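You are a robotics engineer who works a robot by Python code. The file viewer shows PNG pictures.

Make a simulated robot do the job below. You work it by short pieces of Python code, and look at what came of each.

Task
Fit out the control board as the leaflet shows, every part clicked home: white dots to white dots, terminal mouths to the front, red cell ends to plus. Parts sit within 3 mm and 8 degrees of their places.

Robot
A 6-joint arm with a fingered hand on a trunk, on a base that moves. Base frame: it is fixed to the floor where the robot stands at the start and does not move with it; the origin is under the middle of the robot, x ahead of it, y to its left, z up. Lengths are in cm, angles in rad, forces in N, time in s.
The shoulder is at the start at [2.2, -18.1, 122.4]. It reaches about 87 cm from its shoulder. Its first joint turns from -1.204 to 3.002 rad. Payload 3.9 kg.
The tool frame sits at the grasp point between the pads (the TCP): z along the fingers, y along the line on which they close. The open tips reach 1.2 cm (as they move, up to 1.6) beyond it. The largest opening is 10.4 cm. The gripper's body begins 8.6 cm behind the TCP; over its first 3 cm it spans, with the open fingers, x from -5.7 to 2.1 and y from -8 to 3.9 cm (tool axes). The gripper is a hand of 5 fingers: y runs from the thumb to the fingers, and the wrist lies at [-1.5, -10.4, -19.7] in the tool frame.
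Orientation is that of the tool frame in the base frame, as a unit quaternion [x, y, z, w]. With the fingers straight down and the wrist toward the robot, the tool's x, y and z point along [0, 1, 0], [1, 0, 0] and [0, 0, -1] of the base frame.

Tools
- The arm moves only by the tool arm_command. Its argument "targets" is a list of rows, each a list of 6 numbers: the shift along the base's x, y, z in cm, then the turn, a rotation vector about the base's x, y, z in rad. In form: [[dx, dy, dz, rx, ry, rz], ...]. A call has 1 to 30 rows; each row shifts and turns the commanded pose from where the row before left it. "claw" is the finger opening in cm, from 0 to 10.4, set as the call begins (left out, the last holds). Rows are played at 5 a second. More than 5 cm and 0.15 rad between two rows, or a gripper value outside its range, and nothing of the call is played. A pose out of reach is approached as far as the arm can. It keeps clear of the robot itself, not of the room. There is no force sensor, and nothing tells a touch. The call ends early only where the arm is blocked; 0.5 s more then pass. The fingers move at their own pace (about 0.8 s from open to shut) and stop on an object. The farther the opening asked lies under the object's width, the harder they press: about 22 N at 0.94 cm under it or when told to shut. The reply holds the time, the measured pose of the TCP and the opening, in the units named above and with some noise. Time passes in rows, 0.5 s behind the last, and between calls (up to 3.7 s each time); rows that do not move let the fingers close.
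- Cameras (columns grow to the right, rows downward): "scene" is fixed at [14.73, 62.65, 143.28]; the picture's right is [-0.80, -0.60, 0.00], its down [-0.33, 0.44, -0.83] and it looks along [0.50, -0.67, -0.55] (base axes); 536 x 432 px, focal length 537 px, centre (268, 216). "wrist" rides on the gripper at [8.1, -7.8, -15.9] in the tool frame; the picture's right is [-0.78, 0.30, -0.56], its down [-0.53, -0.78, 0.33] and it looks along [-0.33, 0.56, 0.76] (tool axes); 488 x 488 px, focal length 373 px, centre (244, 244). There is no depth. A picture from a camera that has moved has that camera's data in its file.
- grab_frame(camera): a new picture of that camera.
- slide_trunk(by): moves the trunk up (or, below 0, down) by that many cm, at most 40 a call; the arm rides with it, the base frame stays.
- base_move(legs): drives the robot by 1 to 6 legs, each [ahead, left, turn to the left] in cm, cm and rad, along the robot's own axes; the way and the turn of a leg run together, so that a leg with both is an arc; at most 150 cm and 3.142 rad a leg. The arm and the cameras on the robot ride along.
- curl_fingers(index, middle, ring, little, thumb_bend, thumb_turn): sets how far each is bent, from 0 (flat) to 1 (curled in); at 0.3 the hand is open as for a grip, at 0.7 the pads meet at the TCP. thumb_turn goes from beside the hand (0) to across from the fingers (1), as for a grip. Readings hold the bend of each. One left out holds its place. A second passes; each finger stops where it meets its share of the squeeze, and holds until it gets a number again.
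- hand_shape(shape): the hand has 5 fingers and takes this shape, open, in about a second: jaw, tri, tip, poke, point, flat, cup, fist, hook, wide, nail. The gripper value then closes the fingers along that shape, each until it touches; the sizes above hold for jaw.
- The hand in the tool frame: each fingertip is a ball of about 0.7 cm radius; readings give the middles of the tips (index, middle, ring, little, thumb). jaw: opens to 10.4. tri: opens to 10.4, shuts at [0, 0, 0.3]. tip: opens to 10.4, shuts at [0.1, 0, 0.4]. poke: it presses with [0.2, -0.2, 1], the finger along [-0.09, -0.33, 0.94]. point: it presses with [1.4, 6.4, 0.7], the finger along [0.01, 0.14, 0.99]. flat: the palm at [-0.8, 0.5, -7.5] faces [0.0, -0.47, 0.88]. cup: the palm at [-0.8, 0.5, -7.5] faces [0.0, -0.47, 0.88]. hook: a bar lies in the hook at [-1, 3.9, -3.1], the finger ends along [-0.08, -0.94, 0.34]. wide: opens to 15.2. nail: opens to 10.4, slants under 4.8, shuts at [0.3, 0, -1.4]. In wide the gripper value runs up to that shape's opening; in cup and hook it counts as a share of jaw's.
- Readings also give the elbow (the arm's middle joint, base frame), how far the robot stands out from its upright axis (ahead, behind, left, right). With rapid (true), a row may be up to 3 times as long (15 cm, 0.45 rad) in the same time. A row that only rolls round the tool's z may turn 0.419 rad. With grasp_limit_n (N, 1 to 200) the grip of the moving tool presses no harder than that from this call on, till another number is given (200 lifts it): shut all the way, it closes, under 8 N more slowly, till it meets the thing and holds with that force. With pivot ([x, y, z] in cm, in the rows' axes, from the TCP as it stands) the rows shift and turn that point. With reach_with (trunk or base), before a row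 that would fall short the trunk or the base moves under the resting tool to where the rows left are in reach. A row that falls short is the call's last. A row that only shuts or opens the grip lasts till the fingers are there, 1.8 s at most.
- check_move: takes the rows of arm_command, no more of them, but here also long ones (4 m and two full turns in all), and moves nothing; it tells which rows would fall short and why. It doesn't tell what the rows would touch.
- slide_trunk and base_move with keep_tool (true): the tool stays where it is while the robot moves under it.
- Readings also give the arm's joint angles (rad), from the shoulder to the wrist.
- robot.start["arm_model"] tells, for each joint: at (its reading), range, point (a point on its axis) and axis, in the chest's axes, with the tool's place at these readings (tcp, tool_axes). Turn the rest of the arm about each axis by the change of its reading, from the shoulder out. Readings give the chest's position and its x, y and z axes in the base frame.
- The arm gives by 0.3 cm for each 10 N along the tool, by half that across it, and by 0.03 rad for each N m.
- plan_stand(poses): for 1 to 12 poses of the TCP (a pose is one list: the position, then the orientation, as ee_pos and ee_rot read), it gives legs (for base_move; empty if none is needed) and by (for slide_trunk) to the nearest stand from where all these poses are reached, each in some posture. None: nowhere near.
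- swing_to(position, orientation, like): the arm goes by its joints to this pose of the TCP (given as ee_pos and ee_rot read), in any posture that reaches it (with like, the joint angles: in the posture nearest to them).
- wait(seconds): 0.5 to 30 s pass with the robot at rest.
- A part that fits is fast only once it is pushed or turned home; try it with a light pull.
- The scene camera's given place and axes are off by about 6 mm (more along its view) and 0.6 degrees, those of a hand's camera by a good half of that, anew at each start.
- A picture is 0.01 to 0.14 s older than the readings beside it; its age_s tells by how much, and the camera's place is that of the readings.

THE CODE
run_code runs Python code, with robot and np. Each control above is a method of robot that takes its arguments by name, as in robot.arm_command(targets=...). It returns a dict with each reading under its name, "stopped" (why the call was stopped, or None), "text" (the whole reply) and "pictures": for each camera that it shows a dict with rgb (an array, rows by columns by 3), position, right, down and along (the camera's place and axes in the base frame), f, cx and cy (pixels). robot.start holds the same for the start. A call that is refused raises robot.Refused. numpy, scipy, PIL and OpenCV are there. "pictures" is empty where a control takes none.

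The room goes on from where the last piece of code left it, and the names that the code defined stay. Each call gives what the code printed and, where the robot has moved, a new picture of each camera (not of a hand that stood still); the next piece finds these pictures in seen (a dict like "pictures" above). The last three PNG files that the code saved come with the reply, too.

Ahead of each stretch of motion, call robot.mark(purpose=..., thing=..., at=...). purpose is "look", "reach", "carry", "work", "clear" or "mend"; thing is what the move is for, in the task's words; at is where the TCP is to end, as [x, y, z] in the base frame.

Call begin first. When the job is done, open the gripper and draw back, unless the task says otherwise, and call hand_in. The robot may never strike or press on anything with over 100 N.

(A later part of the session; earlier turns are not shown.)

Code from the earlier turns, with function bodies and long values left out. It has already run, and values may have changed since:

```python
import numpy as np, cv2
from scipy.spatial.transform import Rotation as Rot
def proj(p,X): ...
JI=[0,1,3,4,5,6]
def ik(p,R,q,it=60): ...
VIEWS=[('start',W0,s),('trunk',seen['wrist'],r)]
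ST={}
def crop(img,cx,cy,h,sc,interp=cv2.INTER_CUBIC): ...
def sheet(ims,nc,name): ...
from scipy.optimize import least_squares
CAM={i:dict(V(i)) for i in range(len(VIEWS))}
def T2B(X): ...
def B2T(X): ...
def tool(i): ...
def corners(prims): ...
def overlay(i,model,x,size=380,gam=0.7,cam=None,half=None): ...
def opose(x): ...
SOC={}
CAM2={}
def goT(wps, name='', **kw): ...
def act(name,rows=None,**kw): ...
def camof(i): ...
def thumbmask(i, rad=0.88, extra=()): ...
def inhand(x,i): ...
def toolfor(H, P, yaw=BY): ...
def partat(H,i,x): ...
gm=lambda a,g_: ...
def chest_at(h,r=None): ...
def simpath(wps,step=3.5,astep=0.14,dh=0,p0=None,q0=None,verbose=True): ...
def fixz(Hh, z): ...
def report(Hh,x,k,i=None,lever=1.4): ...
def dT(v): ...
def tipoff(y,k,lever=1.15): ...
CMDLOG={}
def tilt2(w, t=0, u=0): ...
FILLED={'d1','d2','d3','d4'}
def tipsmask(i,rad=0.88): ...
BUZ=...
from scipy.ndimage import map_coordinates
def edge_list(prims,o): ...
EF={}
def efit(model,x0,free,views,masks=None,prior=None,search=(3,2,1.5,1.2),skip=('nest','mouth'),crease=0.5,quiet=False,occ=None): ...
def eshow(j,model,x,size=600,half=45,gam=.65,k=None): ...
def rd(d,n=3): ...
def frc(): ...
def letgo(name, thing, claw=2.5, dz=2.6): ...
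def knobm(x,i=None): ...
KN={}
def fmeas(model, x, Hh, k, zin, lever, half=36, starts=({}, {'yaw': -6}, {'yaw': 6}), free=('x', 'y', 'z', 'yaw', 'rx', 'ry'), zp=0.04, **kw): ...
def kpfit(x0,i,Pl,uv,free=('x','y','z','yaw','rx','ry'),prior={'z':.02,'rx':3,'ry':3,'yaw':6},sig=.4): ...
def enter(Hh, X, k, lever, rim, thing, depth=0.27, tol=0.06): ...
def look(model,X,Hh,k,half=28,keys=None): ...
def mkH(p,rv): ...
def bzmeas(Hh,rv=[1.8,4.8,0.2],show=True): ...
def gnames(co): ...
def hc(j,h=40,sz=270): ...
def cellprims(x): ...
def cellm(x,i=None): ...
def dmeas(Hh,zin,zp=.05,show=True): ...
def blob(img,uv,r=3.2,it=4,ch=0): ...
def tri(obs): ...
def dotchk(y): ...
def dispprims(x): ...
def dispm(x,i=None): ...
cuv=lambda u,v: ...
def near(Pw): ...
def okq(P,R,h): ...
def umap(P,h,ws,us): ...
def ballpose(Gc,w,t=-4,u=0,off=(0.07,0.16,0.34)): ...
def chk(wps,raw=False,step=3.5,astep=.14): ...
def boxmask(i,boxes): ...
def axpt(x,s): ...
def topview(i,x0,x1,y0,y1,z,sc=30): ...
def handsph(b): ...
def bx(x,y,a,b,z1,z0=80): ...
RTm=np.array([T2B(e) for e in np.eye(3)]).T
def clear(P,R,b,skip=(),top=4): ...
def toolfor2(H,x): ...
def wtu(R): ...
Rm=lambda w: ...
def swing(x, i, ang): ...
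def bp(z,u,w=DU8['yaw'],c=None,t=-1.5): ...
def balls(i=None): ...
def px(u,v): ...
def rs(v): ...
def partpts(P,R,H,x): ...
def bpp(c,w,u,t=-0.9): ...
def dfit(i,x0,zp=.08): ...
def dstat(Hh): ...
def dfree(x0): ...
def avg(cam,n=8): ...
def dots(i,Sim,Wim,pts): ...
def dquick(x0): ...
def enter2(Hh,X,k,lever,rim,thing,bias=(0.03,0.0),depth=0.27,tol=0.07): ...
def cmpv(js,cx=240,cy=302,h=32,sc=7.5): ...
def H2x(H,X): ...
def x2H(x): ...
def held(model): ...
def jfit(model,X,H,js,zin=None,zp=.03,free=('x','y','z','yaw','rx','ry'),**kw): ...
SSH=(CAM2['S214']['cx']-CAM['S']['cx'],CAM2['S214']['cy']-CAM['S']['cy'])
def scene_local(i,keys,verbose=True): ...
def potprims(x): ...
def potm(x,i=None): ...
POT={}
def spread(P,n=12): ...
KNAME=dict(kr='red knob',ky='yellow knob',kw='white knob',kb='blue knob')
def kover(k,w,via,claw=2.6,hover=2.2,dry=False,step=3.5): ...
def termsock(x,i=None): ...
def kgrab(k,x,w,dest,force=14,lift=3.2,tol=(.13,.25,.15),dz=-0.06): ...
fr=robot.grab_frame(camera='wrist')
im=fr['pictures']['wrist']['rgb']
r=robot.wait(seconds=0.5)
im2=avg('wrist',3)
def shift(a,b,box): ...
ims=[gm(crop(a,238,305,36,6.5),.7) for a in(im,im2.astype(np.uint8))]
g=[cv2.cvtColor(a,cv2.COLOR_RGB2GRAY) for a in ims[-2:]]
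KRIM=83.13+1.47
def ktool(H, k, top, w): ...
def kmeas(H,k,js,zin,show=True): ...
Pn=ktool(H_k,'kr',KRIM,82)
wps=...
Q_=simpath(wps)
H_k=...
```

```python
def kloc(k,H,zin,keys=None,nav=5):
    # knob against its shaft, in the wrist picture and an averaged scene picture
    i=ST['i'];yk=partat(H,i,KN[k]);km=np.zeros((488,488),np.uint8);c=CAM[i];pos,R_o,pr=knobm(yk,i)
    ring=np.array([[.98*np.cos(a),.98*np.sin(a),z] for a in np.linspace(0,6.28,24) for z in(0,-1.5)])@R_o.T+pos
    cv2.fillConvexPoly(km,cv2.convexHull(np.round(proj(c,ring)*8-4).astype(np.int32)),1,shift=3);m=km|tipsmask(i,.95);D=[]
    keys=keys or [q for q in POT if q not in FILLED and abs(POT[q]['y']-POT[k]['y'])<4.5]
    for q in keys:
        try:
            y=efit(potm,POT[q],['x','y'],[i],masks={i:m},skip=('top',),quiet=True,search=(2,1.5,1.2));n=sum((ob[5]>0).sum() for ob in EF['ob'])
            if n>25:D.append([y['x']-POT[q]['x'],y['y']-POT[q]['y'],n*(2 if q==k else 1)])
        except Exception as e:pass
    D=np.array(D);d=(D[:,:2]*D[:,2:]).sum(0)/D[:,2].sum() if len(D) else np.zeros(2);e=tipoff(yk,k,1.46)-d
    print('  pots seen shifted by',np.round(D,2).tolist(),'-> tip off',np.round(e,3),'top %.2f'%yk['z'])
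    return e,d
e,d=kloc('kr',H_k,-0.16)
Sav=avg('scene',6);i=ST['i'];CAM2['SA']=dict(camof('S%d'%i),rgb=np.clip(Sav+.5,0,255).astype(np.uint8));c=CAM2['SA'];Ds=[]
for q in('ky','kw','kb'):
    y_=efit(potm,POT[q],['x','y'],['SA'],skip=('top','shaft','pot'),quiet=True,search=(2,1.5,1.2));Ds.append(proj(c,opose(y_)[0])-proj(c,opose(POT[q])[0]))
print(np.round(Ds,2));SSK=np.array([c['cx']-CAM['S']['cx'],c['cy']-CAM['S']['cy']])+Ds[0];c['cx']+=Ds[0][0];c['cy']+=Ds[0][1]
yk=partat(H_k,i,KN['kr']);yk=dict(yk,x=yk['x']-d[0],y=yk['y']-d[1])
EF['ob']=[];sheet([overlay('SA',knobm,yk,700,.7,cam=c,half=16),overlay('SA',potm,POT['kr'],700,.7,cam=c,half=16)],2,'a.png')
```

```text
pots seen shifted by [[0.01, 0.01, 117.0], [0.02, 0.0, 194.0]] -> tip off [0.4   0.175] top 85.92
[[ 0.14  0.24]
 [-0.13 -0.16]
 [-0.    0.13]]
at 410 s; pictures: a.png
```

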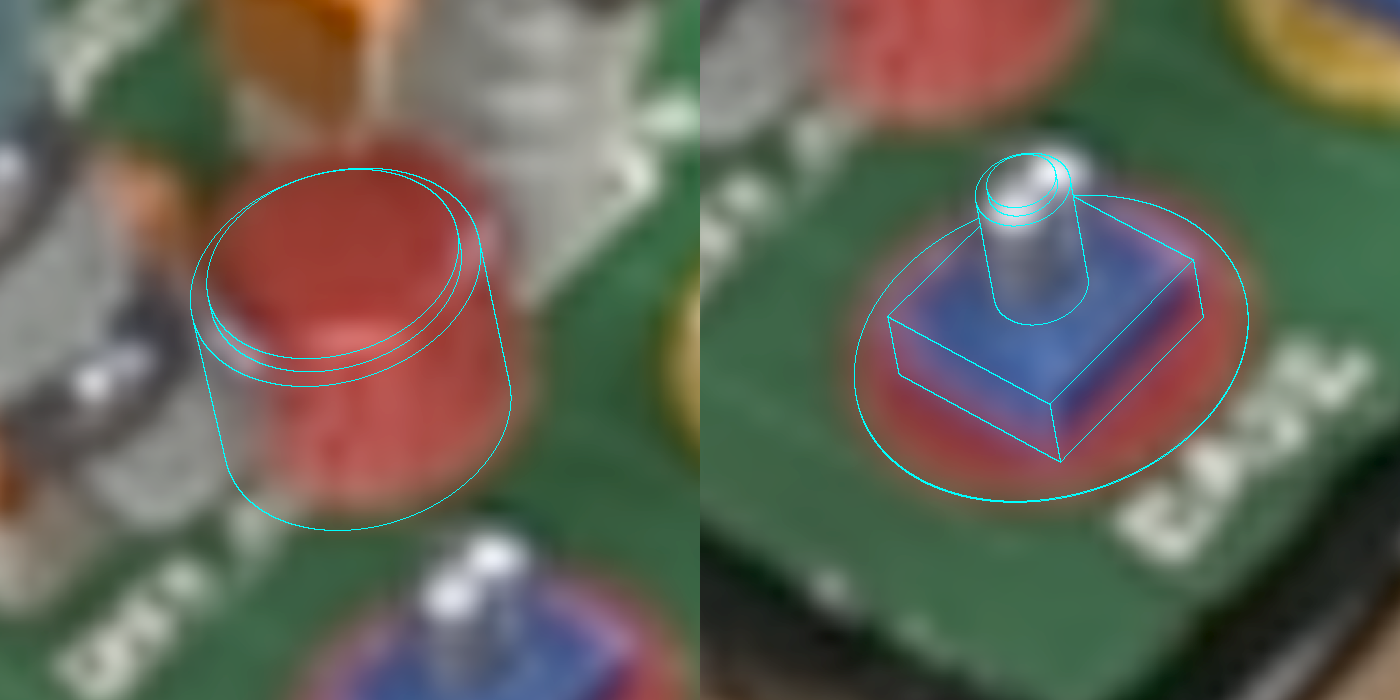

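```python
def handmask_scene(i,c,rad=.85):
    m=np.zeros(c['rgb'].shape[:2],np.uint8);p,R_t=tool(i);f=np.array(VIEWS[i][2]['fingertips']);kn=p+R_t@np.array([.2,.1,.5])
    for k,chain in((0,([0,0,.25],[0,0,-.05],[0,.45,-.9],[0,.9,-1.8],[0,1.3,-2.7])),(4,([0,-.1,.25],[0,-.1,-.1],[-.15,-.35,-1],[-.3,-.7,-2],[-.5,-1.2,-3.2]))):
        X0=p+R_t@(f[k]+[.05,.17,0])
        if np.linalg.norm(X0-c['position'])>np.linalg.norm(kn-c['position'])+0.3:continue
        for off in chain:
            X=X0+R_t@np.array(off);uv=proj(c,X);cv2.circle(m,(int(round(uv[0]*8-4)),int(round(uv[1]*8-4))),int(8*rad*c['f']/((X-c['position'])@c['along'])),1,-1,shift=3)
    return m
def kboth(k,H,ref=None,nav=6):
    i=ST['i'];e,d=kloc(k,H,None)
    Sav=avg('scene',nav);CAM2['SA']=c=dict(camof('S%d'%i),rgb=np.clip(Sav+.5,0,255).astype(np.uint8));c['cx'],c['cy']=CAM['S']['cx']+SSK[0],CAM['S']['cy']+SSK[1]
    cw=CAM[i];CAM2['WA']=dict(cw,position=cw['position']-T2B([d[0],d[1],0]))
    y0=partat(H,i,KN[k]);y0=dict(y0,x=y0['x']-d[0],y=y0['y']-d[1],yaw=0);Rk=opose(partat(H,i,KN[k]))[1];ax=RTm.T@Rk[:,2];y0.update(ry=np.degrees(ax[0]),rx=-np.degrees(ax[1]))
    y=efit(knobm,y0,['x','y','z','rx','ry'],['WA','SA'],masks={'WA':thumbmask(i),'SA':handmask_scene(i,c)},prior={'z':.15,'rx':2,'ry':2},skip=('cap',),search=(2,1.5,1.2))
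    print('  both: top %.2f (was %.2f) tip off'%(y['z'],y0['z']),np.round(tipoff(y,k,1.46),3),'rx %.1f ry %.1f'%(y['rx'],y['ry']))
    sheet([eshow('WA',knobm,y,700,44),eshow('SA',knobm,y,700,15)],2,'a.png')
    return y,inhand(dict(y,x=y['x']+d[0],y=y['y']+d[1]),i),d
SSK=np.array([SSH[0]-0.1,SSH[1]+0.4])+[0.05,0.1];print(SSK)
y,H_kb,d=kboth('kr',H_k);print(H_kb[0])
```

```text
[0.023 0.209]
  pots seen shifted by [[0.01, 0.01, 117.0], [0.02, 0.0, 194.0]] -> tip off [0.4   0.175] top 85.92
  E: x=62.740(0.02) y=24.718(0.02) z=86.062(0.03) rx=-1.479(1.29) ry=0.743(1.19) cost 0.20 n 54
  both: top 86.06 (was 85.92) tip off [0.328 0.101] rx -1.5 ry 0.7
[ 0.43  -0.002 -0.3  ]
at 410 s; pictures: a.png
```

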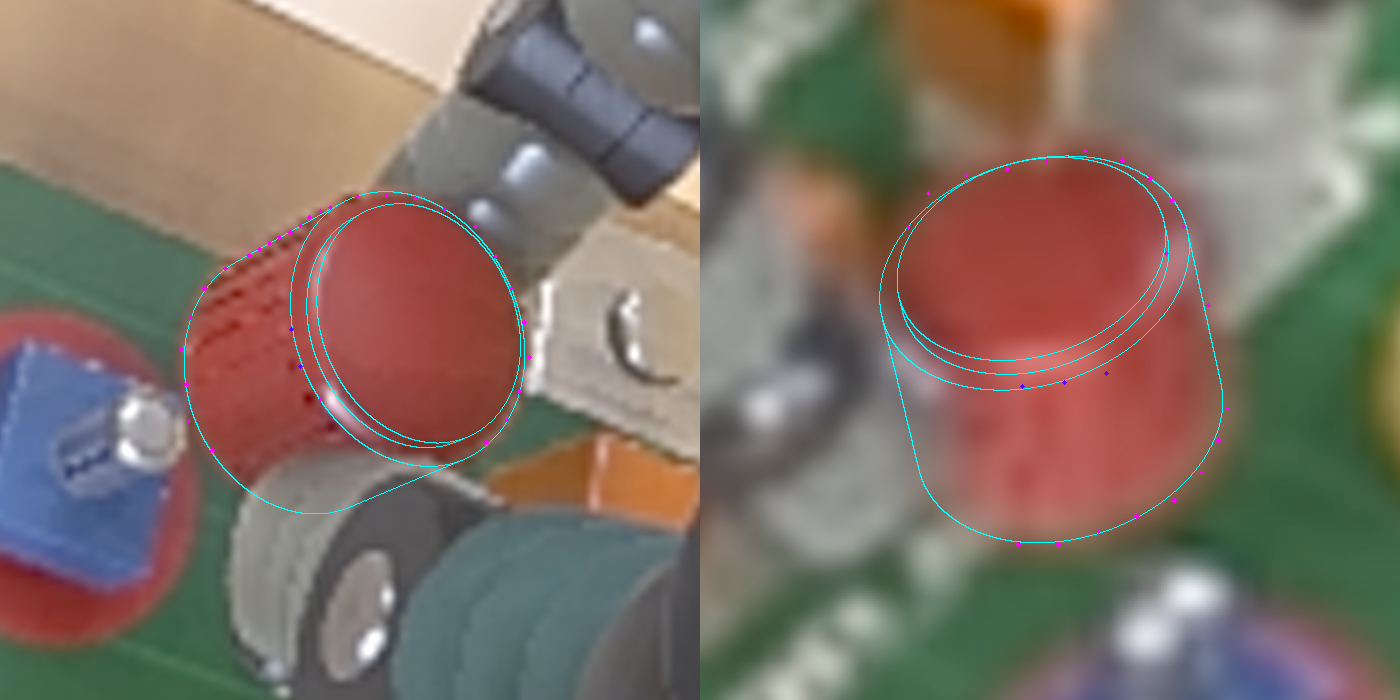

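```python
H_k=(fixz(H_k,-0.24)[0],H_k[1])
r=act('lower kr',[dT([-0.22,-0.08,-0.5]),dT([-0.11,-0.04,-0.45]),dT([0,0,-0.22]),[0.]*6]);ST['ez']=ST['p'][2]-ST['cp'][2]
y,H_kb,d=kboth('kr',H_k);print(H_kb[0],r['fingertips'][0],r['fingertips'][4])
```

```text
loc [0, 3, 0, 0] med 0.12 out 1 [ 0.055 -0.108 -0.025] [-1.  -0.1 -2.6]
lower kr #237 t 411.0 T-tcp [62.659 24.242 84.52 ] err [ 0.289 -0.326  0.881] rot [ 2.45 -0.45 81.69] w 1.17 idx [0.12 1.11 0.42] th [ 0.08 -1.46  0.31] stop None
  pots seen shifted by [[0.01, -0.01, 93.0], [0.02, -0.01, 84.0]] -> tip off [-0.157 -0.281] top 84.77
  E: x=62.170(0.02) y=24.287(0.02) z=84.889(0.03) rx=-1.441(1.49) ry=0.089(1.31) cost 0.30 n 55
  both: top 84.89 (was 84.77) tip off [-0.225 -0.33 ] rx -1.4 ry 0.1
[ 0.485 -0.025 -0.358] [0.12, 1.11, 0.42] [0.08, -1.46, 0.31]
at 411 s; pictures: scene, wrist, a.png
```

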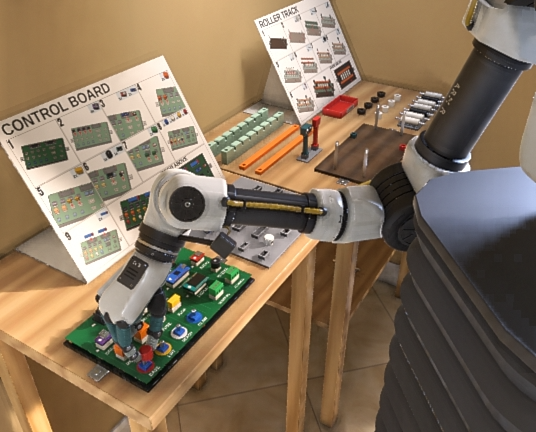

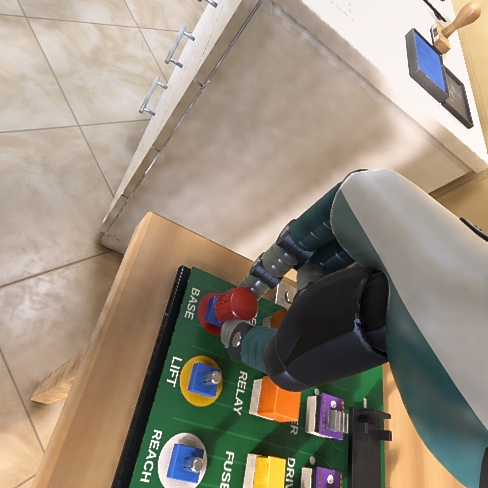

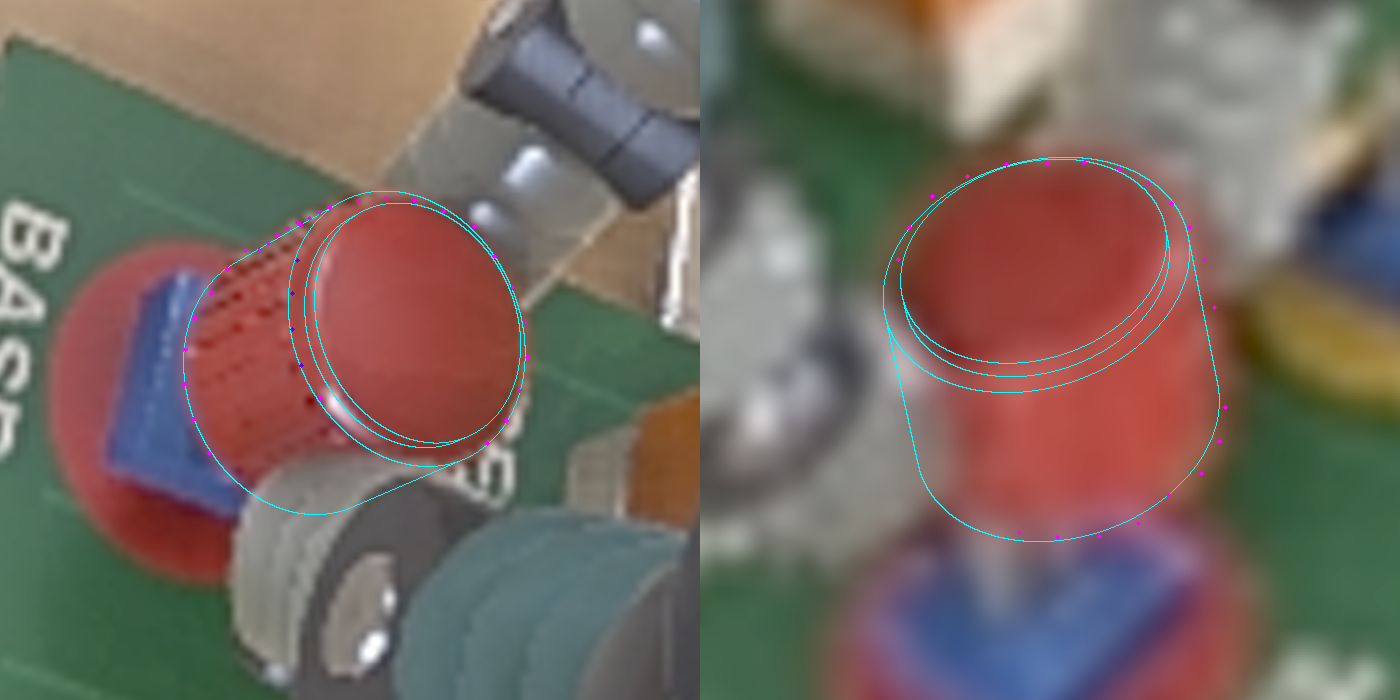

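```python
def chest_of(r_):return np.array(r_['chest position']),np.array(r_['chest axes']).T
for j in list(range(203,238)):
    r_=VIEWS[j][2];q=np.array(r_['joint angles']);c,C=chest_of(r_);c0,C0_=chest_at(r_['robot x, y, heading'][2])
    cp,cR=CMDLOG[j]
    qc,e=ik(C0_.T@(cp-c0),C0_.T@cR,q)
    print(j,VIEWS[j][0][:11].ljust(11),'qcmd',np.round(qc[JI],3),'dq',np.round((q-qc)[JI]*1000,1),'chest',np.round(c-c0,2),np.round(Rot.from_matrix(C@C0_.T).as_rotvec()*1000,1))
```

```text
203 lift disp 2 qcmd [ 0.159  0.565  1.189 -0.062 -1.631  1.919] dq [-18.8   8.5  61.3  -3.8 -38.6   1.1] chest [ 0.02 -0.28 -0.08] [1.2 0.6 0.4]
204 carry disp  qcmd [-0.082  0.121  1.742 -0.26  -1.152  0.743] dq [ -4.5  -7.9  36.1 -10.6 -23.  -11.8] chest [-0.03 -0.24 -0.02] [ 0.4 -0.5  0.4]
205 lower disp  qcmd [-0.075  0.122  1.709 -0.262 -1.127  0.75 ] dq [ -5.3  -7.2  35.7 -10.3 -21.1  -9.5] chest [-0.02 -0.23 -0.02] [ 0.3 -0.4  0.4]
206 into mouth  qcmd [-0.074  0.12   1.693 -0.265 -1.111  0.754] dq [ -5.6 -10.3  38.5 -13.5 -22.   -9. ] chest [-0.   -0.23 -0.02] [ 0.4 -0.3  0.4]
207 off disp 2  qcmd [-0.071  0.129  1.763 -0.249 -1.182  0.735] dq [ -8.8  -9.1  36.1 -13.2 -18.8  -6.5] chest [-0.03 -0.23 -0.02] [ 0.3 -0.5  0.4]
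208 shut over d qcmd [-0.087  0.095  1.748 -0.335 -1.111  0.711] dq [ -6.7  -2.4  36.2  -2.1 -16.3 -13.1] chest [-0.03 -0.23 -0.02] [ 0.3 -0.5  0.4]
209 touch disp  qcmd [-0.089  0.095  1.727 -0.339 -1.09   0.719] dq [ -5.1  -1.9  40.8  -0.8 -22.3 -16.4] chest [-0.05 -0.29 -0.12] [ 0.7 -1.6  0.3]
210 press disp  qcmd [-0.088  0.092  1.697 -0.347 -1.062  0.73 ] dq [ -5.    1.3  56.8   0.4 -35.9 -20.9] chest [-0.4  -0.36  0.02] [ 1.6 -2.8  0.2]
211 shift on di qcmd [-0.073  0.074  1.738 -0.352 -1.114  0.704] dq [ -4.4  -6.4  33.7  -3.7 -17.  -15. ] chest [ 0.03 -0.22  0.04] [ 0.2 -0.5  0.4]
212 press disp  qcmd [-0.074  0.071  1.685 -0.365 -1.062  0.725] dq [ -0.6   0.5  47.8   7.2 -31.5 -20.5] chest [-0.37 -0.05 -0.05] [ 0.1 -2.7  0.5]
213 press disp  qcmd [-0.086  0.086  1.685 -0.354 -1.053  0.733] dq [ -3.3  -1.9  56.5   3.4 -35.9 -22.6] chest [-0.34 -0.24  0.02] [ 0.7 -3.   0.3]
214 off disp 3  qcmd [-0.11   0.139  1.809 -0.292 -1.15   0.71 ] dq [ -4.7  -3.3  39.3  -2.8 -20.5 -12.4] chest [ 0.02 -0.23 -0.06] [ 0.8 -0.3  0.5]
215 over tB     qcmd [-0.424  0.576  1.839 -0.052 -0.926  1.007] dq [-19.2  29.8  41.    7.5 -15.2  22.8] chest [-0.05 -0.31 -0.08] [ 1.4 -0.3  0.5]
216 at tB       qcmd [-0.398  0.517  1.762 -0.092 -0.872  0.978] dq [-23.2  19.2  43.7  -6.9 -12.7  19.9] chest [-0.06 -0.32 -0.08] [ 1.4 -0.4  0.4]
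217 lift tB     qcmd [-0.437  0.595  1.875 -0.047 -0.954  1.021] dq [-18.9  18.6  43.4  -1.9 -22.2  16.2] chest [-0.04 -0.34 -0.08] [ 1.6 -0.3  0.5]
218 carry tB    qcmd [-0.216  0.124  1.871 -0.38  -1.252  0.916] dq [ -6.4  -5.3  32.9  -7.  -15.2 -15.1] chest [-0.07 -0.36 -0.03] [ 0.9 -0.6  0.4]
219 lower tB    qcmd [-0.257  0.159  1.872 -0.315 -1.135  0.724] dq [ -3.5  -3.6  34.5  -5.5 -18.7 -12.2] chest [-0.09 -0.35 -0.03] [ 0.8 -0.7  0.4]
220 centre      qcmd [-0.258  0.155  1.866 -0.32  -1.128  0.726] dq [ -5.8  -8.1  35.9 -10.3 -18.7 -11.8] chest [-0.09 -0.33 -0.03] [ 0.6 -0.7  0.4]
221 into mouth  qcmd [-0.257  0.157  1.851 -0.32  -1.115  0.731] dq [ -1.3  -4.6  34.4  -5.6 -21.  -12. ] chest [-0.11 -0.34 -0.03] [ 0.7 -0.9  0.4]
222 push        qcmd [-0.257  0.15   1.811 -0.333 -1.077  0.743] dq [ -3.3   0.5  49.6   0.7 -27.6 -13.1] chest [-0.37 -0.11  0.  ] [ 0.3 -2.5  0.4]
223 off tB      qcmd [-0.258  0.167  1.92  -0.303 -1.181  0.712] dq [ -2.2  -8.   33.1  -9.5 -16.  -11.6] chest [-0.13 -0.11 -0.06] [ 0.6 -0.7  0.4]
224 over tA     qcmd [-0.524  1.032  1.365  0.447 -0.387  0.972] dq [-74.9  54.   40.2 -86.1  19.8 157.2] chest [ 0.01 -0.35 -0.05] [2.3 0.4 0.4]
225 at tA       qcmd [-0.423  0.951  1.296  0.524 -0.411  0.783] dq [-64.1  39.2  54.5 -77.1  13.4 130.2] chest [-0.   -0.34 -0.05] [2.2 0.4 0.4]
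226 lift tA     qcmd [-0.571  1.086  1.398  0.464 -0.388  1.022] dq [ -83.1   56.9   37.4 -107.6   34.5  182.3] chest [ 0.01 -0.35 -0.05] [2.4 0.4 0.5]
227 carry tA    qcmd [-0.223  0.163  1.925 -0.293 -1.295  0.824] dq [  0.7  -8.   31.7  -9.1 -17.1 -18.4] chest [-0.01 -0.1  -0.1 ] [ 0.6 -0.7  0.5]
228 turn        qcmd [-0.207  0.16   1.912 -0.294 -1.296  0.82 ] dq [-15.4  -4.9  43.1  -8.3 -14.8 -14.1] chest [-0.09 -0.21 -0.1 ] [ 0.8 -0.8  0.4]
229 lower tA    qcmd [-0.225  0.164  1.871 -0.276 -1.251  0.846] dq [ -1.9  -7.4  35.4  -7.4 -18.1 -16.8] chest [-0.06 -0.2  -0.1 ] [ 0.7 -0.5 -0.1]
230 into mouth  qcmd [-0.225  0.162  1.853 -0.28  -1.234  0.85 ] dq [ -2.   -2.7  34.7  -3.4 -16.9 -13.9] chest [-0.04 -0.19 -0.1 ] [ 0.7 -0.4 -0. ]
231 push        qcmd [-0.227  0.153  1.816 -0.291 -1.196  0.86 ] dq [ -2.1   0.8  49.5  -5.8 -26.5 -16.6] chest [-0.26 -0.26 -0.09] [ 1.2 -2.1 -0.1]
232 off tA      qcmd [-0.225  0.171  1.921 -0.266 -1.299  0.834] dq [ -1.6  -2.1  36.3  -3.1 -18.6 -14. ] chest [-0.14 -0.27 -0.02] [ 0.7 -0.5 -0. ]
233 over kr     qcmd [-0.402  0.976  1.215  0.342 -0.612  1.294] dq [-77.9  57.3  75.4 -19.2 -11.5 101.2] chest [ 0.   -0.45 -0.03] [ 2.2  0.7 -0. ]
234 at kr       qcmd [-0.312  0.899  1.11   0.323 -0.566  1.202] dq [-67.6  42.9  73.4 -23.5  -7.7  80.9] chest [-0.04 -0.44 -0.03] [ 2.1  0.4 -0. ]
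235 lift kr     qcmd [-0.454  1.018  1.247  0.361 -0.598  1.342] dq [-90.8  60.5  61.7 -33.3  13.2 117.1] chest [ 0.   -0.47 -0.03] [ 2.3  0.7 -0. ]
236 carry kr    qcmd [ 0.138  0.169  1.664  0.616 -1.289 -0.7  ] dq [ 16.3   2.2  17.2   4.9 -29.4  10.5] chest [0.   0.01 0.  ] [-0.1 -0.   0. ]
237 lower kr    qcmd [ 0.127  0.162  1.641  0.615 -1.261 -0.719] dq [  4.1   7.   28.8   8.3 -29.3  11.6] chest [0. 0. 0.] [0. 0. 0.]
at 411 s; pictures: none, as the robot has not moved
```

```python
H_k=(fixz(H_k,-0.29)[0],H_k[1])
r=act('centre',[dT([0.12,0.18,-0.03]),[0.]*6]);ST['ez']=ST['p'][2]-ST['cp'][2]
y,H_kb,d=kboth('kr',H_k);print(H_kb[0],r['fingertips'][0],r['fingertips'][4])
```

```text
loc [0, 4, 0, 0] med 0.19 out 0 [ 0.049 -0.093  0.06 ] [-0.5 -1.2 -1.9]
centre #238 t 411.5 T-tcp [62.736 24.434 84.477] err [ 0.246 -0.314  0.868] rot [ 2.44 -0.51 81.61] w 1.17 idx [0.12 1.11 0.42] th [ 0.08 -1.46  0.31] stop None
  pots seen shifted by [[0.01, 0.0, 103.0], [0.03, -0.0, 94.0]] -> tip off [-0.114 -0.125] top 84.78
  E: x=62.255(0.02) y=24.477(0.02) z=84.835(0.03) rx=-1.603(1.36) ry=0.595(1.20) cost 0.26 n 56
  both: top 84.83 (was 84.78) tip off [-0.153 -0.144] rx -1.6 ry 0.6
[ 0.472 -0.013 -0.347] [0.12, 1.11, 0.42] [0.08, -1.46, 0.31]
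at 412 s; pictures: scene, wrist, a.png
```

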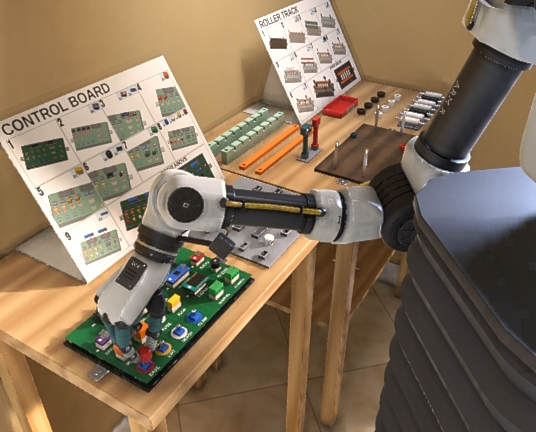

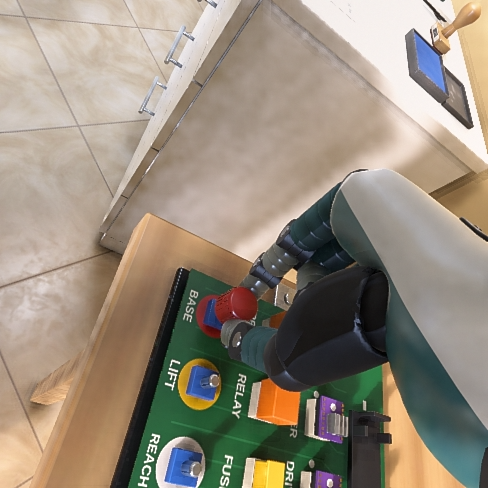

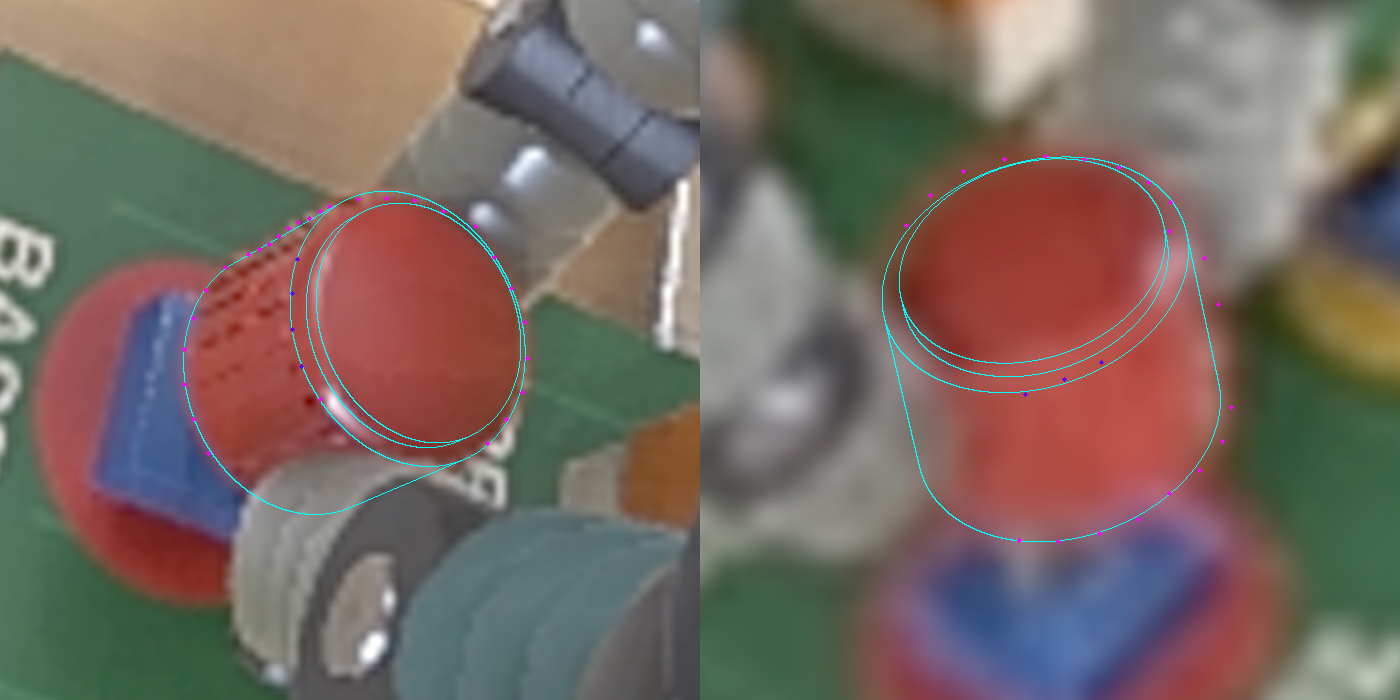

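```python
robot.mark(purpose='work',thing='red knob',at=(ST['p']+[0,0,-1.2]).tolist())
r=act('onto shaft',[dT([0.12,0.12,-0.02]),dT([0,0,-0.14]),dT([0,0,-0.14]),dT([0,0,-0.12]),[0.]*6])
y,H_kb,d=kboth('kr',H_k);print(H_kb[0],r['fingertips'][0],r['fingertips'][4],'F %.1f'%frc())
print(shift(CAM[ST['i']-1]['rgb'],CAM[ST['i']]['rgb'],(225,250,293,315)))
cmpv([ST['i']-1,ST['i']],cx=234,cy=306);import shutil
```

```text
loc [0, 4, 0, 0] med 0.19 out 0 [-0.02  -0.145  0.041] [-0.7 -0.8 -2.5]
onto shaft #239 t 412.6 T-tcp [62.847 24.621 84.056] err [ 0.237 -0.247  0.867] rot [ 2.44 -0.47 81.56] w 1.19 idx [0.12 1.11 0.42] th [ 0.08 -1.46  0.31] stop None
  pots seen shifted by [[0.01, 0.01, 112.0], [0.03, 0.0, 98.0]] -> tip off [-0.005  0.059] top 84.36
  E: x=62.349(0.03) y=24.635(0.02) z=84.453(0.03) rx=-0.823(1.45) ry=0.893(1.33) cost 0.30 n 56
  both: top 84.45 (was 84.36) tip off [-0.067  0.035] rx -0.8 ry 0.9
[ 0.485 -0.04  -0.387] [0.12, 1.11, 0.42] [0.08, -1.46, 0.31] F -0.0
[-0.006  0.075  0.935  1.054]
at 413 s; pictures: scene, wrist, a.png
```

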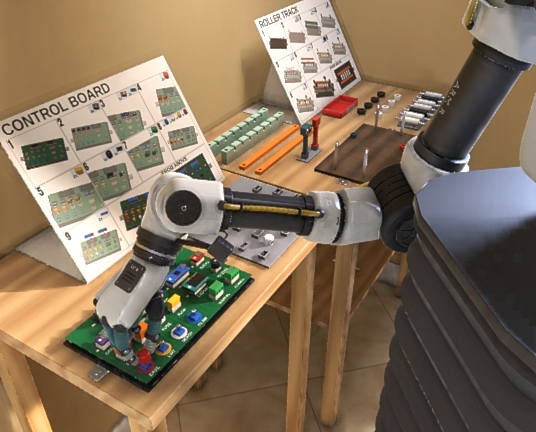

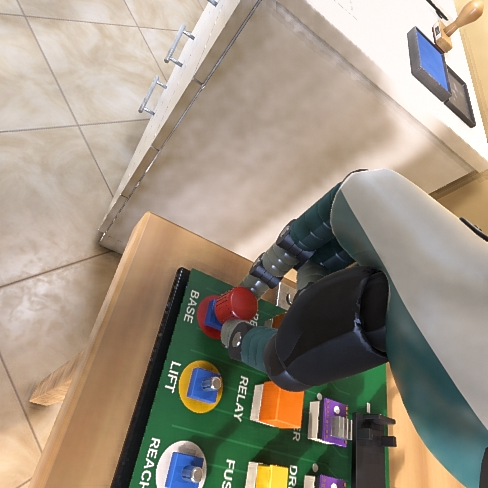

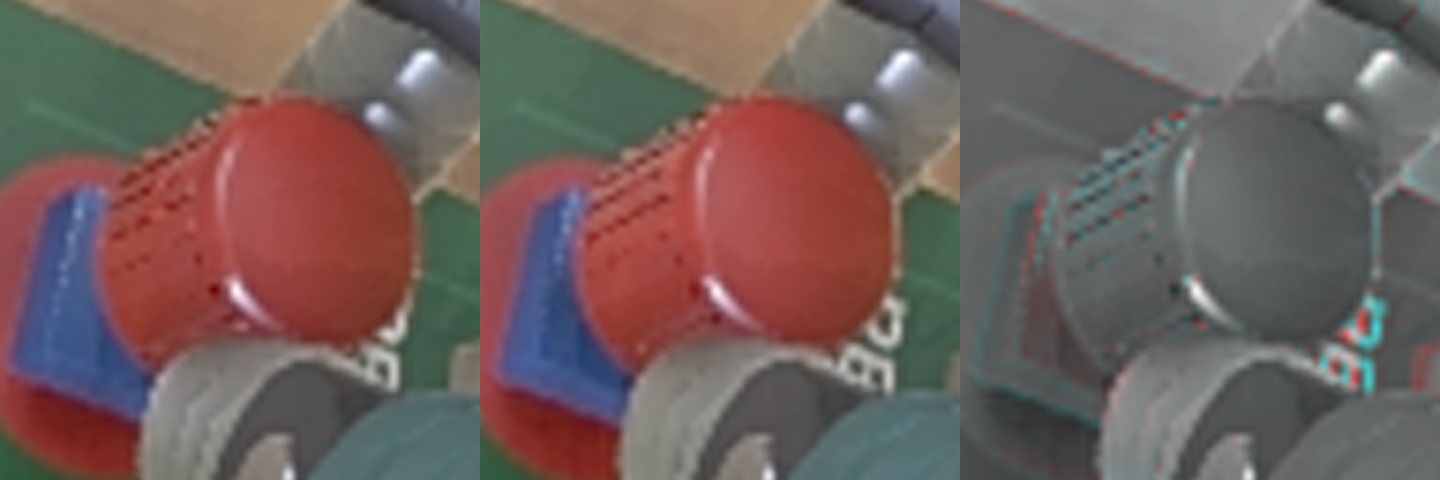

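```python
r=act('on shaft',[dT([0,0,-0.2]),dT([0,0,-0.18])]);print('F %.1f'%frc(),partat(H_k,ST['i'],KN['kr'])['z'])
f0=frc();d_=1.5-0.38
r=act('push',[[0.]*6]+[dT([0,0,-d_/4])]*4+[[0.]*6],claw=0,grasp_limit_n=21)
print('F %.1f'%frc(),partat(H_k,ST['i'],KN['kr'])['z'],r['width'],r['fingertips'][0],r['fingertips'][4])
y,H_kb,d=kboth('kr',(H_k[0]+[0,0,-.12],H_k[1]));print(H_kb[0])
```

```text
loc [0, 3, 0, 0] med 0.09 out 0 [-0.006 -0.049 -0.011] [-0.6  0.2 -1.4]
on shaft #240 t 413.3 T-tcp [62.868 24.636 83.567] err [ 0.258 -0.232  0.758] rot [ 2.4  -0.54 81.59] w 1.19 idx [0.12 1.11 0.42] th [ 0.08 -1.46  0.31] stop None
F -3.7 83.86702550214503
  loc [0, 3, 0, 0] med 0.12 out 0 [-0.042 -0.083 -0.057] [-0.7  0.7 -2.3]
push #241 t 414.9 T-tcp [63.073 24.606 82.929] err [ 0.462 -0.263  1.24 ] rot [ 2.5  -1.1  81.47] w 0.89 idx [0.16 0.74 0.4 ] th [-0.02 -1.22  0.12] stop None
F 12.4 83.2271676841608 0.89 [0.16, 0.74, 0.4] [-0.02, -1.22, 0.12]
  pots seen shifted by [[0.01, 0.02, 123.0], [0.01, 0.03, 78.0]] -> tip off [0.243 0.028] top 83.35
  E: x=62.665(0.05) y=24.622(0.05) z=83.418(0.08) rx=-0.623(1.64) ry=0.839(1.37) cost 0.61 n 29
  both: top 83.42 (was 83.35) tip off [0.251 0.027] rx -0.6 ry 0.8
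[ 0.409 -0.    -0.482]
at 415 s; pictures: scene, wrist, a.png
```

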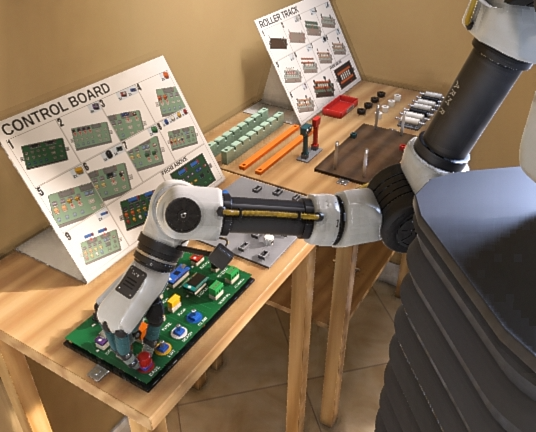

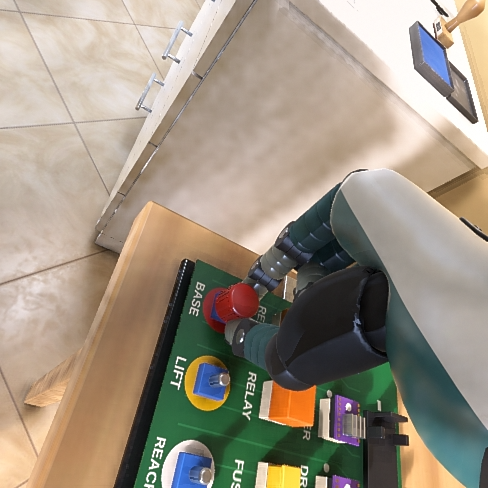

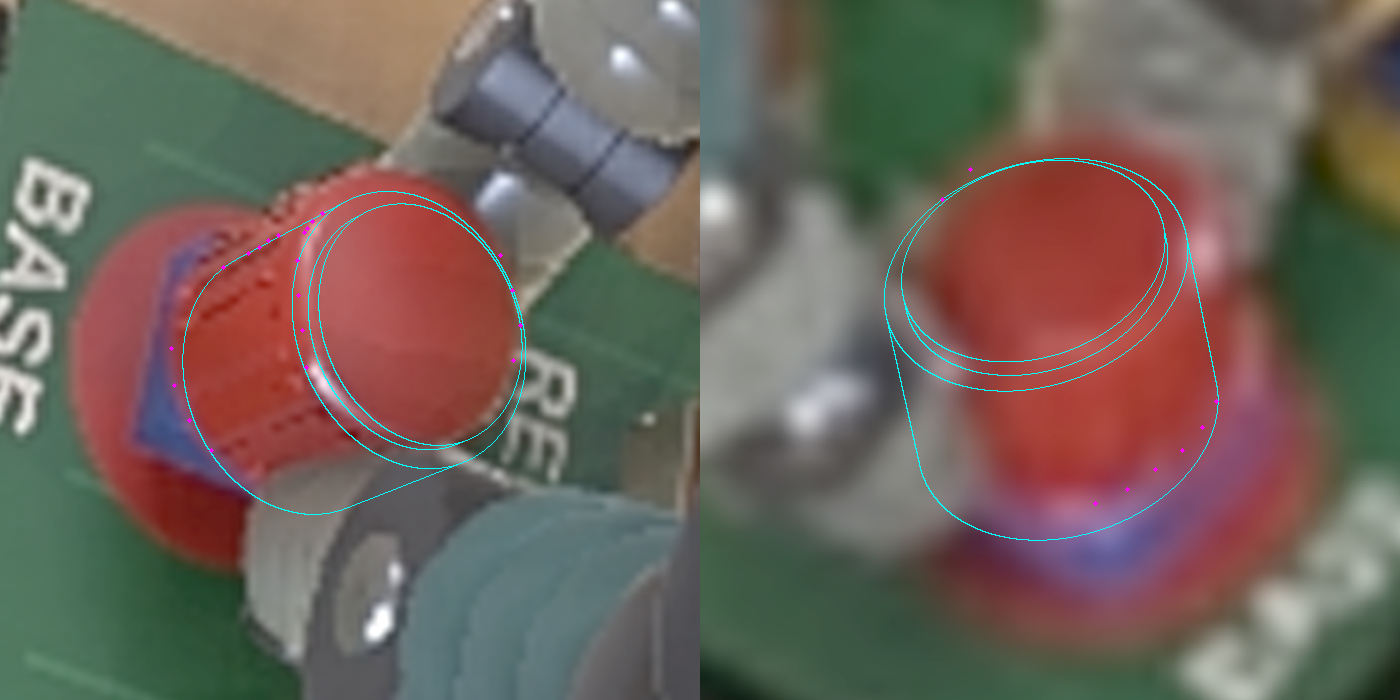

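```python
def kseat(k,i=None,masks=True):
    i=ST['i'] if i is None else i;out=[]
    for z_ in(83.6,83.8,84.0):
        x=dict(KN[k],x=SOC[k]['x'],y=SOC[k]['y'],z=z_,yaw=0,rx=0,ry=0)
        y=efit(knobm,x,['z','x','y'],[i],masks={i:thumbmask(i)},prior={'x':.015,'y':.015,'z':.4},skip=('cap',),quiet=True);out.append((y['cost'],y,EF['ob']))
    out.sort(key=lambda a:a[0]);_,y,EF['ob']=out[0];print('  knob top',[(round(float(o[0]),2),round(float(o[1]['z']),2)) for o in out],'xy off %.2f %.2f'%(y['x']-SOC[k]['x'],y['y']-SOC[k]['y']));scene_local(i,[])
    sheet([eshow(i,knobm,y,700,44),eshow('S%d'%i,knobm,y,700,15)],2,'a.png');return y
y=kseat('kr')
```

```text
knob top [(0.42, 83.75), (0.42, 83.75), (0.43, 83.75)] xy off -0.00 0.01
at 415 s; pictures: a.png
```

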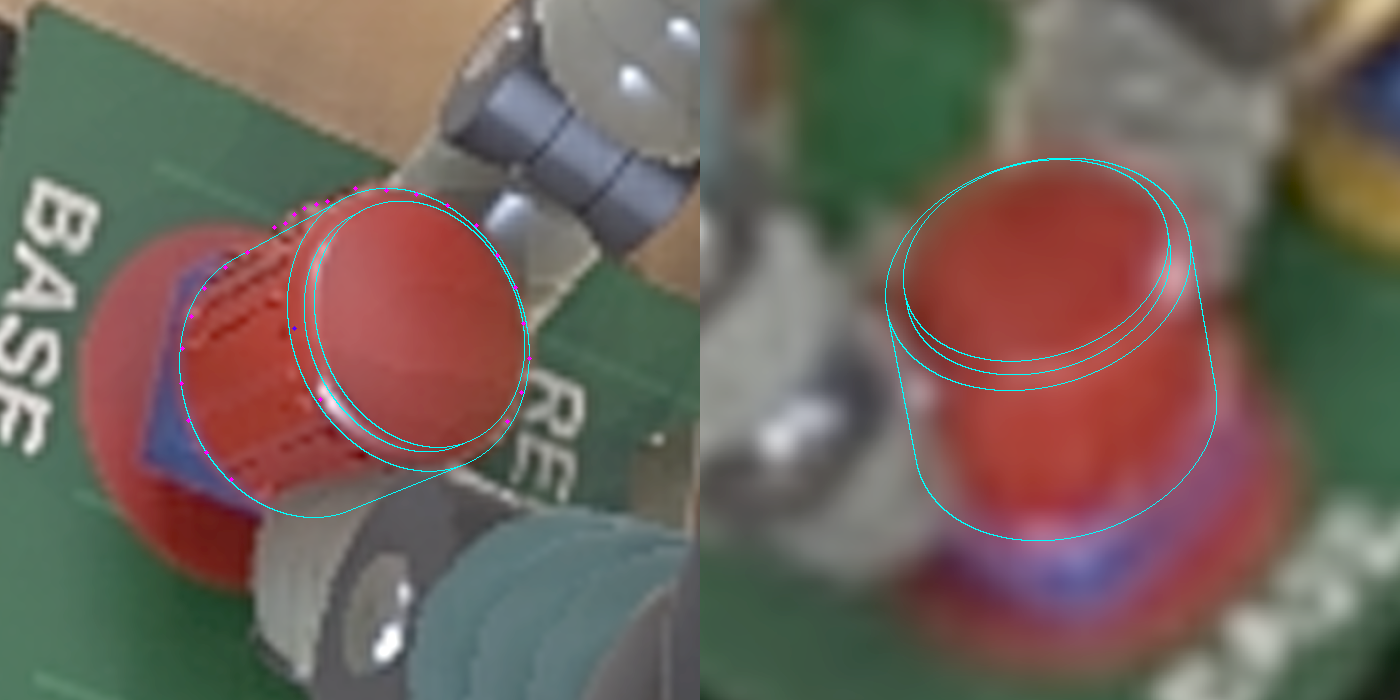

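```python
ST['ez']=0.8
r=letgo('off kr','red knob',claw=2.3,dz=2.35)
y=kseat('kr');print(r['fingertips'][0],r['fingertips'][4])
```

```text
loc [0, 4, 0, 0] med 0.24 out 0 [-0.042 -0.151  0.039] [-1.  -0.5 -1.7]
off kr #242 t 417.2 T-tcp [62.959 24.546 85.139] err [ 0.349 -0.323  0.72 ] rot [ 2.5  -0.77 81.53] w 2.31 idx [-0.05  1.88  0.36] th [-0.04 -2.04  0.34] stop None
  knob top [(0.34, 83.78), (0.35, 83.78), (0.35, 83.78)] xy off -0.00 0.00
[-0.05, 1.88, 0.36] [-0.04, -2.04, 0.34]
at 417 s; pictures: scene, wrist, a.png
```

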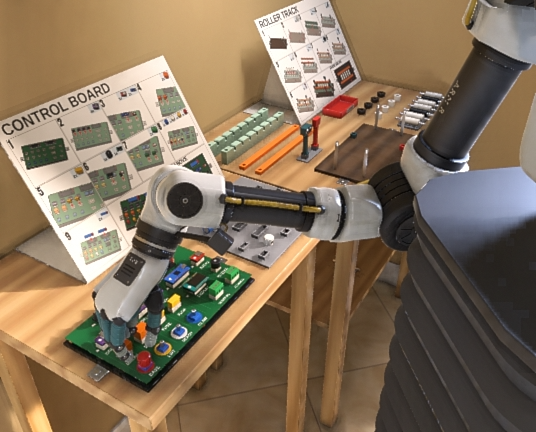

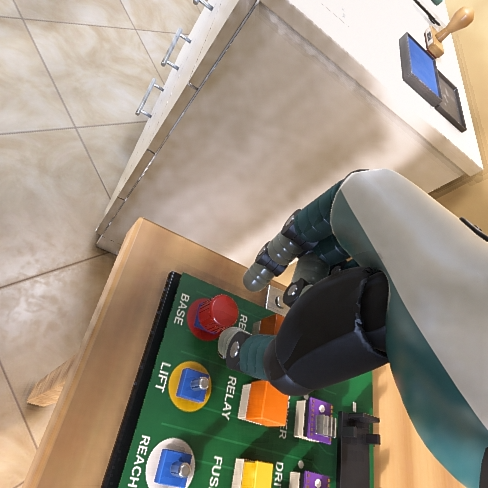

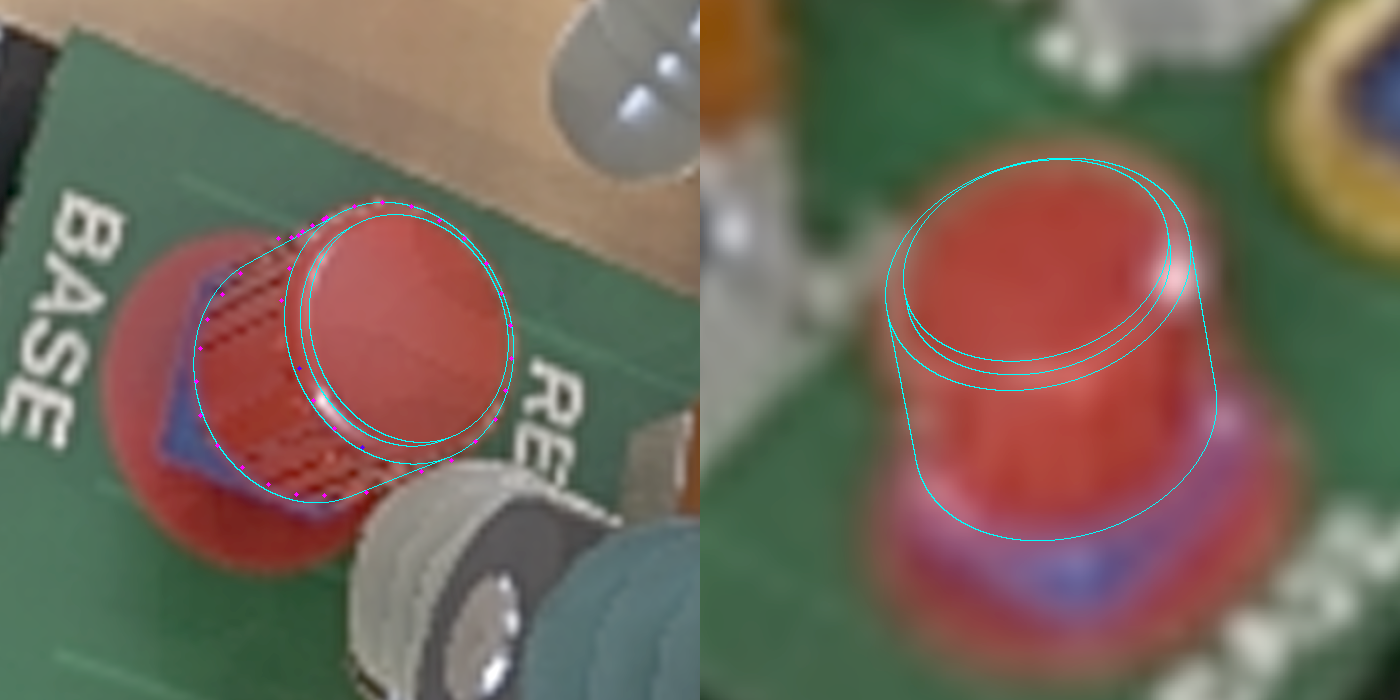

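```python
def kpress(k,w,top,F=26,travel=0.15):
    Pp,Rp_=ballpose([SOC[k]['x'],SOC[k]['y'],top+1.25],w,t=-3,u=0,off=(0.1,-0.03,0.36))
    robot.mark(purpose='work',thing=KNAME[k],at=T2B(Pp-[0,0,.5]).tolist())
    r=goT([(0.5*(Pp+B2T(ST['p']))+[0,0,.15],Rp_),(Pp,Rp_)],'shut over '+k,claw=0,grasp_limit_n=12,step=.35,astep=.03,extra=1)
    ST['ez']=ST['p'][2]-ST['cp'][2];b=balls();mid=(b[0]+b[1])/2-0.08*(RTm.T@Rp_)[:,1];e=mid[:2]-[SOC[k]['x'],SOC[k]['y']];print('  tips',b,'off',e)
    gap=B2T(ST['p'])[2]-1.3-top;d=travel+0.1+F*0.03
    r=act('press '+k,[dT([-e[0]*.7,-e[1]*.7,-gap*.7]),dT([0,0,-gap*.3-d*.2])]+[dT([0,0,-d*.8/3])]*3+[[0.]*6])
    print('  F %.1f'%frc(),balls());return kseat(k)
y=kpress('kr',82,83.78)
```

```text
loc [0, 4, 0, 0] med 0.16 out 0 [ 0.002 -0.071  0.017] [-0.4 -0.7 -2.1]
shut over kr #243 t 418.5 T-tcp [62.43  24.594 85.432] err [ 0.286 -0.306  0.76 ] rot [ 2.32 -2.44 82.02] w 0.0 idx [0.13 0.6  0.49] th [ 0.03 -0.69  0.18] stop None
  tips [array([62.36, 25.41, 84.98]), array([62.28, 24.1 , 85.22])] off [-0.084  0.096]
  loc [0, 4, 0, 0] med 0.10 out 0 [-0.007 -0.074  0.026] [-0.3 -0.6 -2.7]
press kr #244 t 420.1 T-tcp [62.357 24.578 84.786] err [ 0.154 -0.254  1.497] rot [ 2.19 -2.91 82.11] w 0.0 idx [0.12 0.22 0.36] th [-0.22 -0.56  0.38] stop None
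  F 24.5 [array([62.25, 25.01, 84.45]), array([62.48, 24.19, 84.39])]
  knob top [(0.43, 83.77), (0.44, 83.77), (0.44, 83.77)] xy off -0.01 0.01
at 420 s; pictures: scene, wrist, a.png
```

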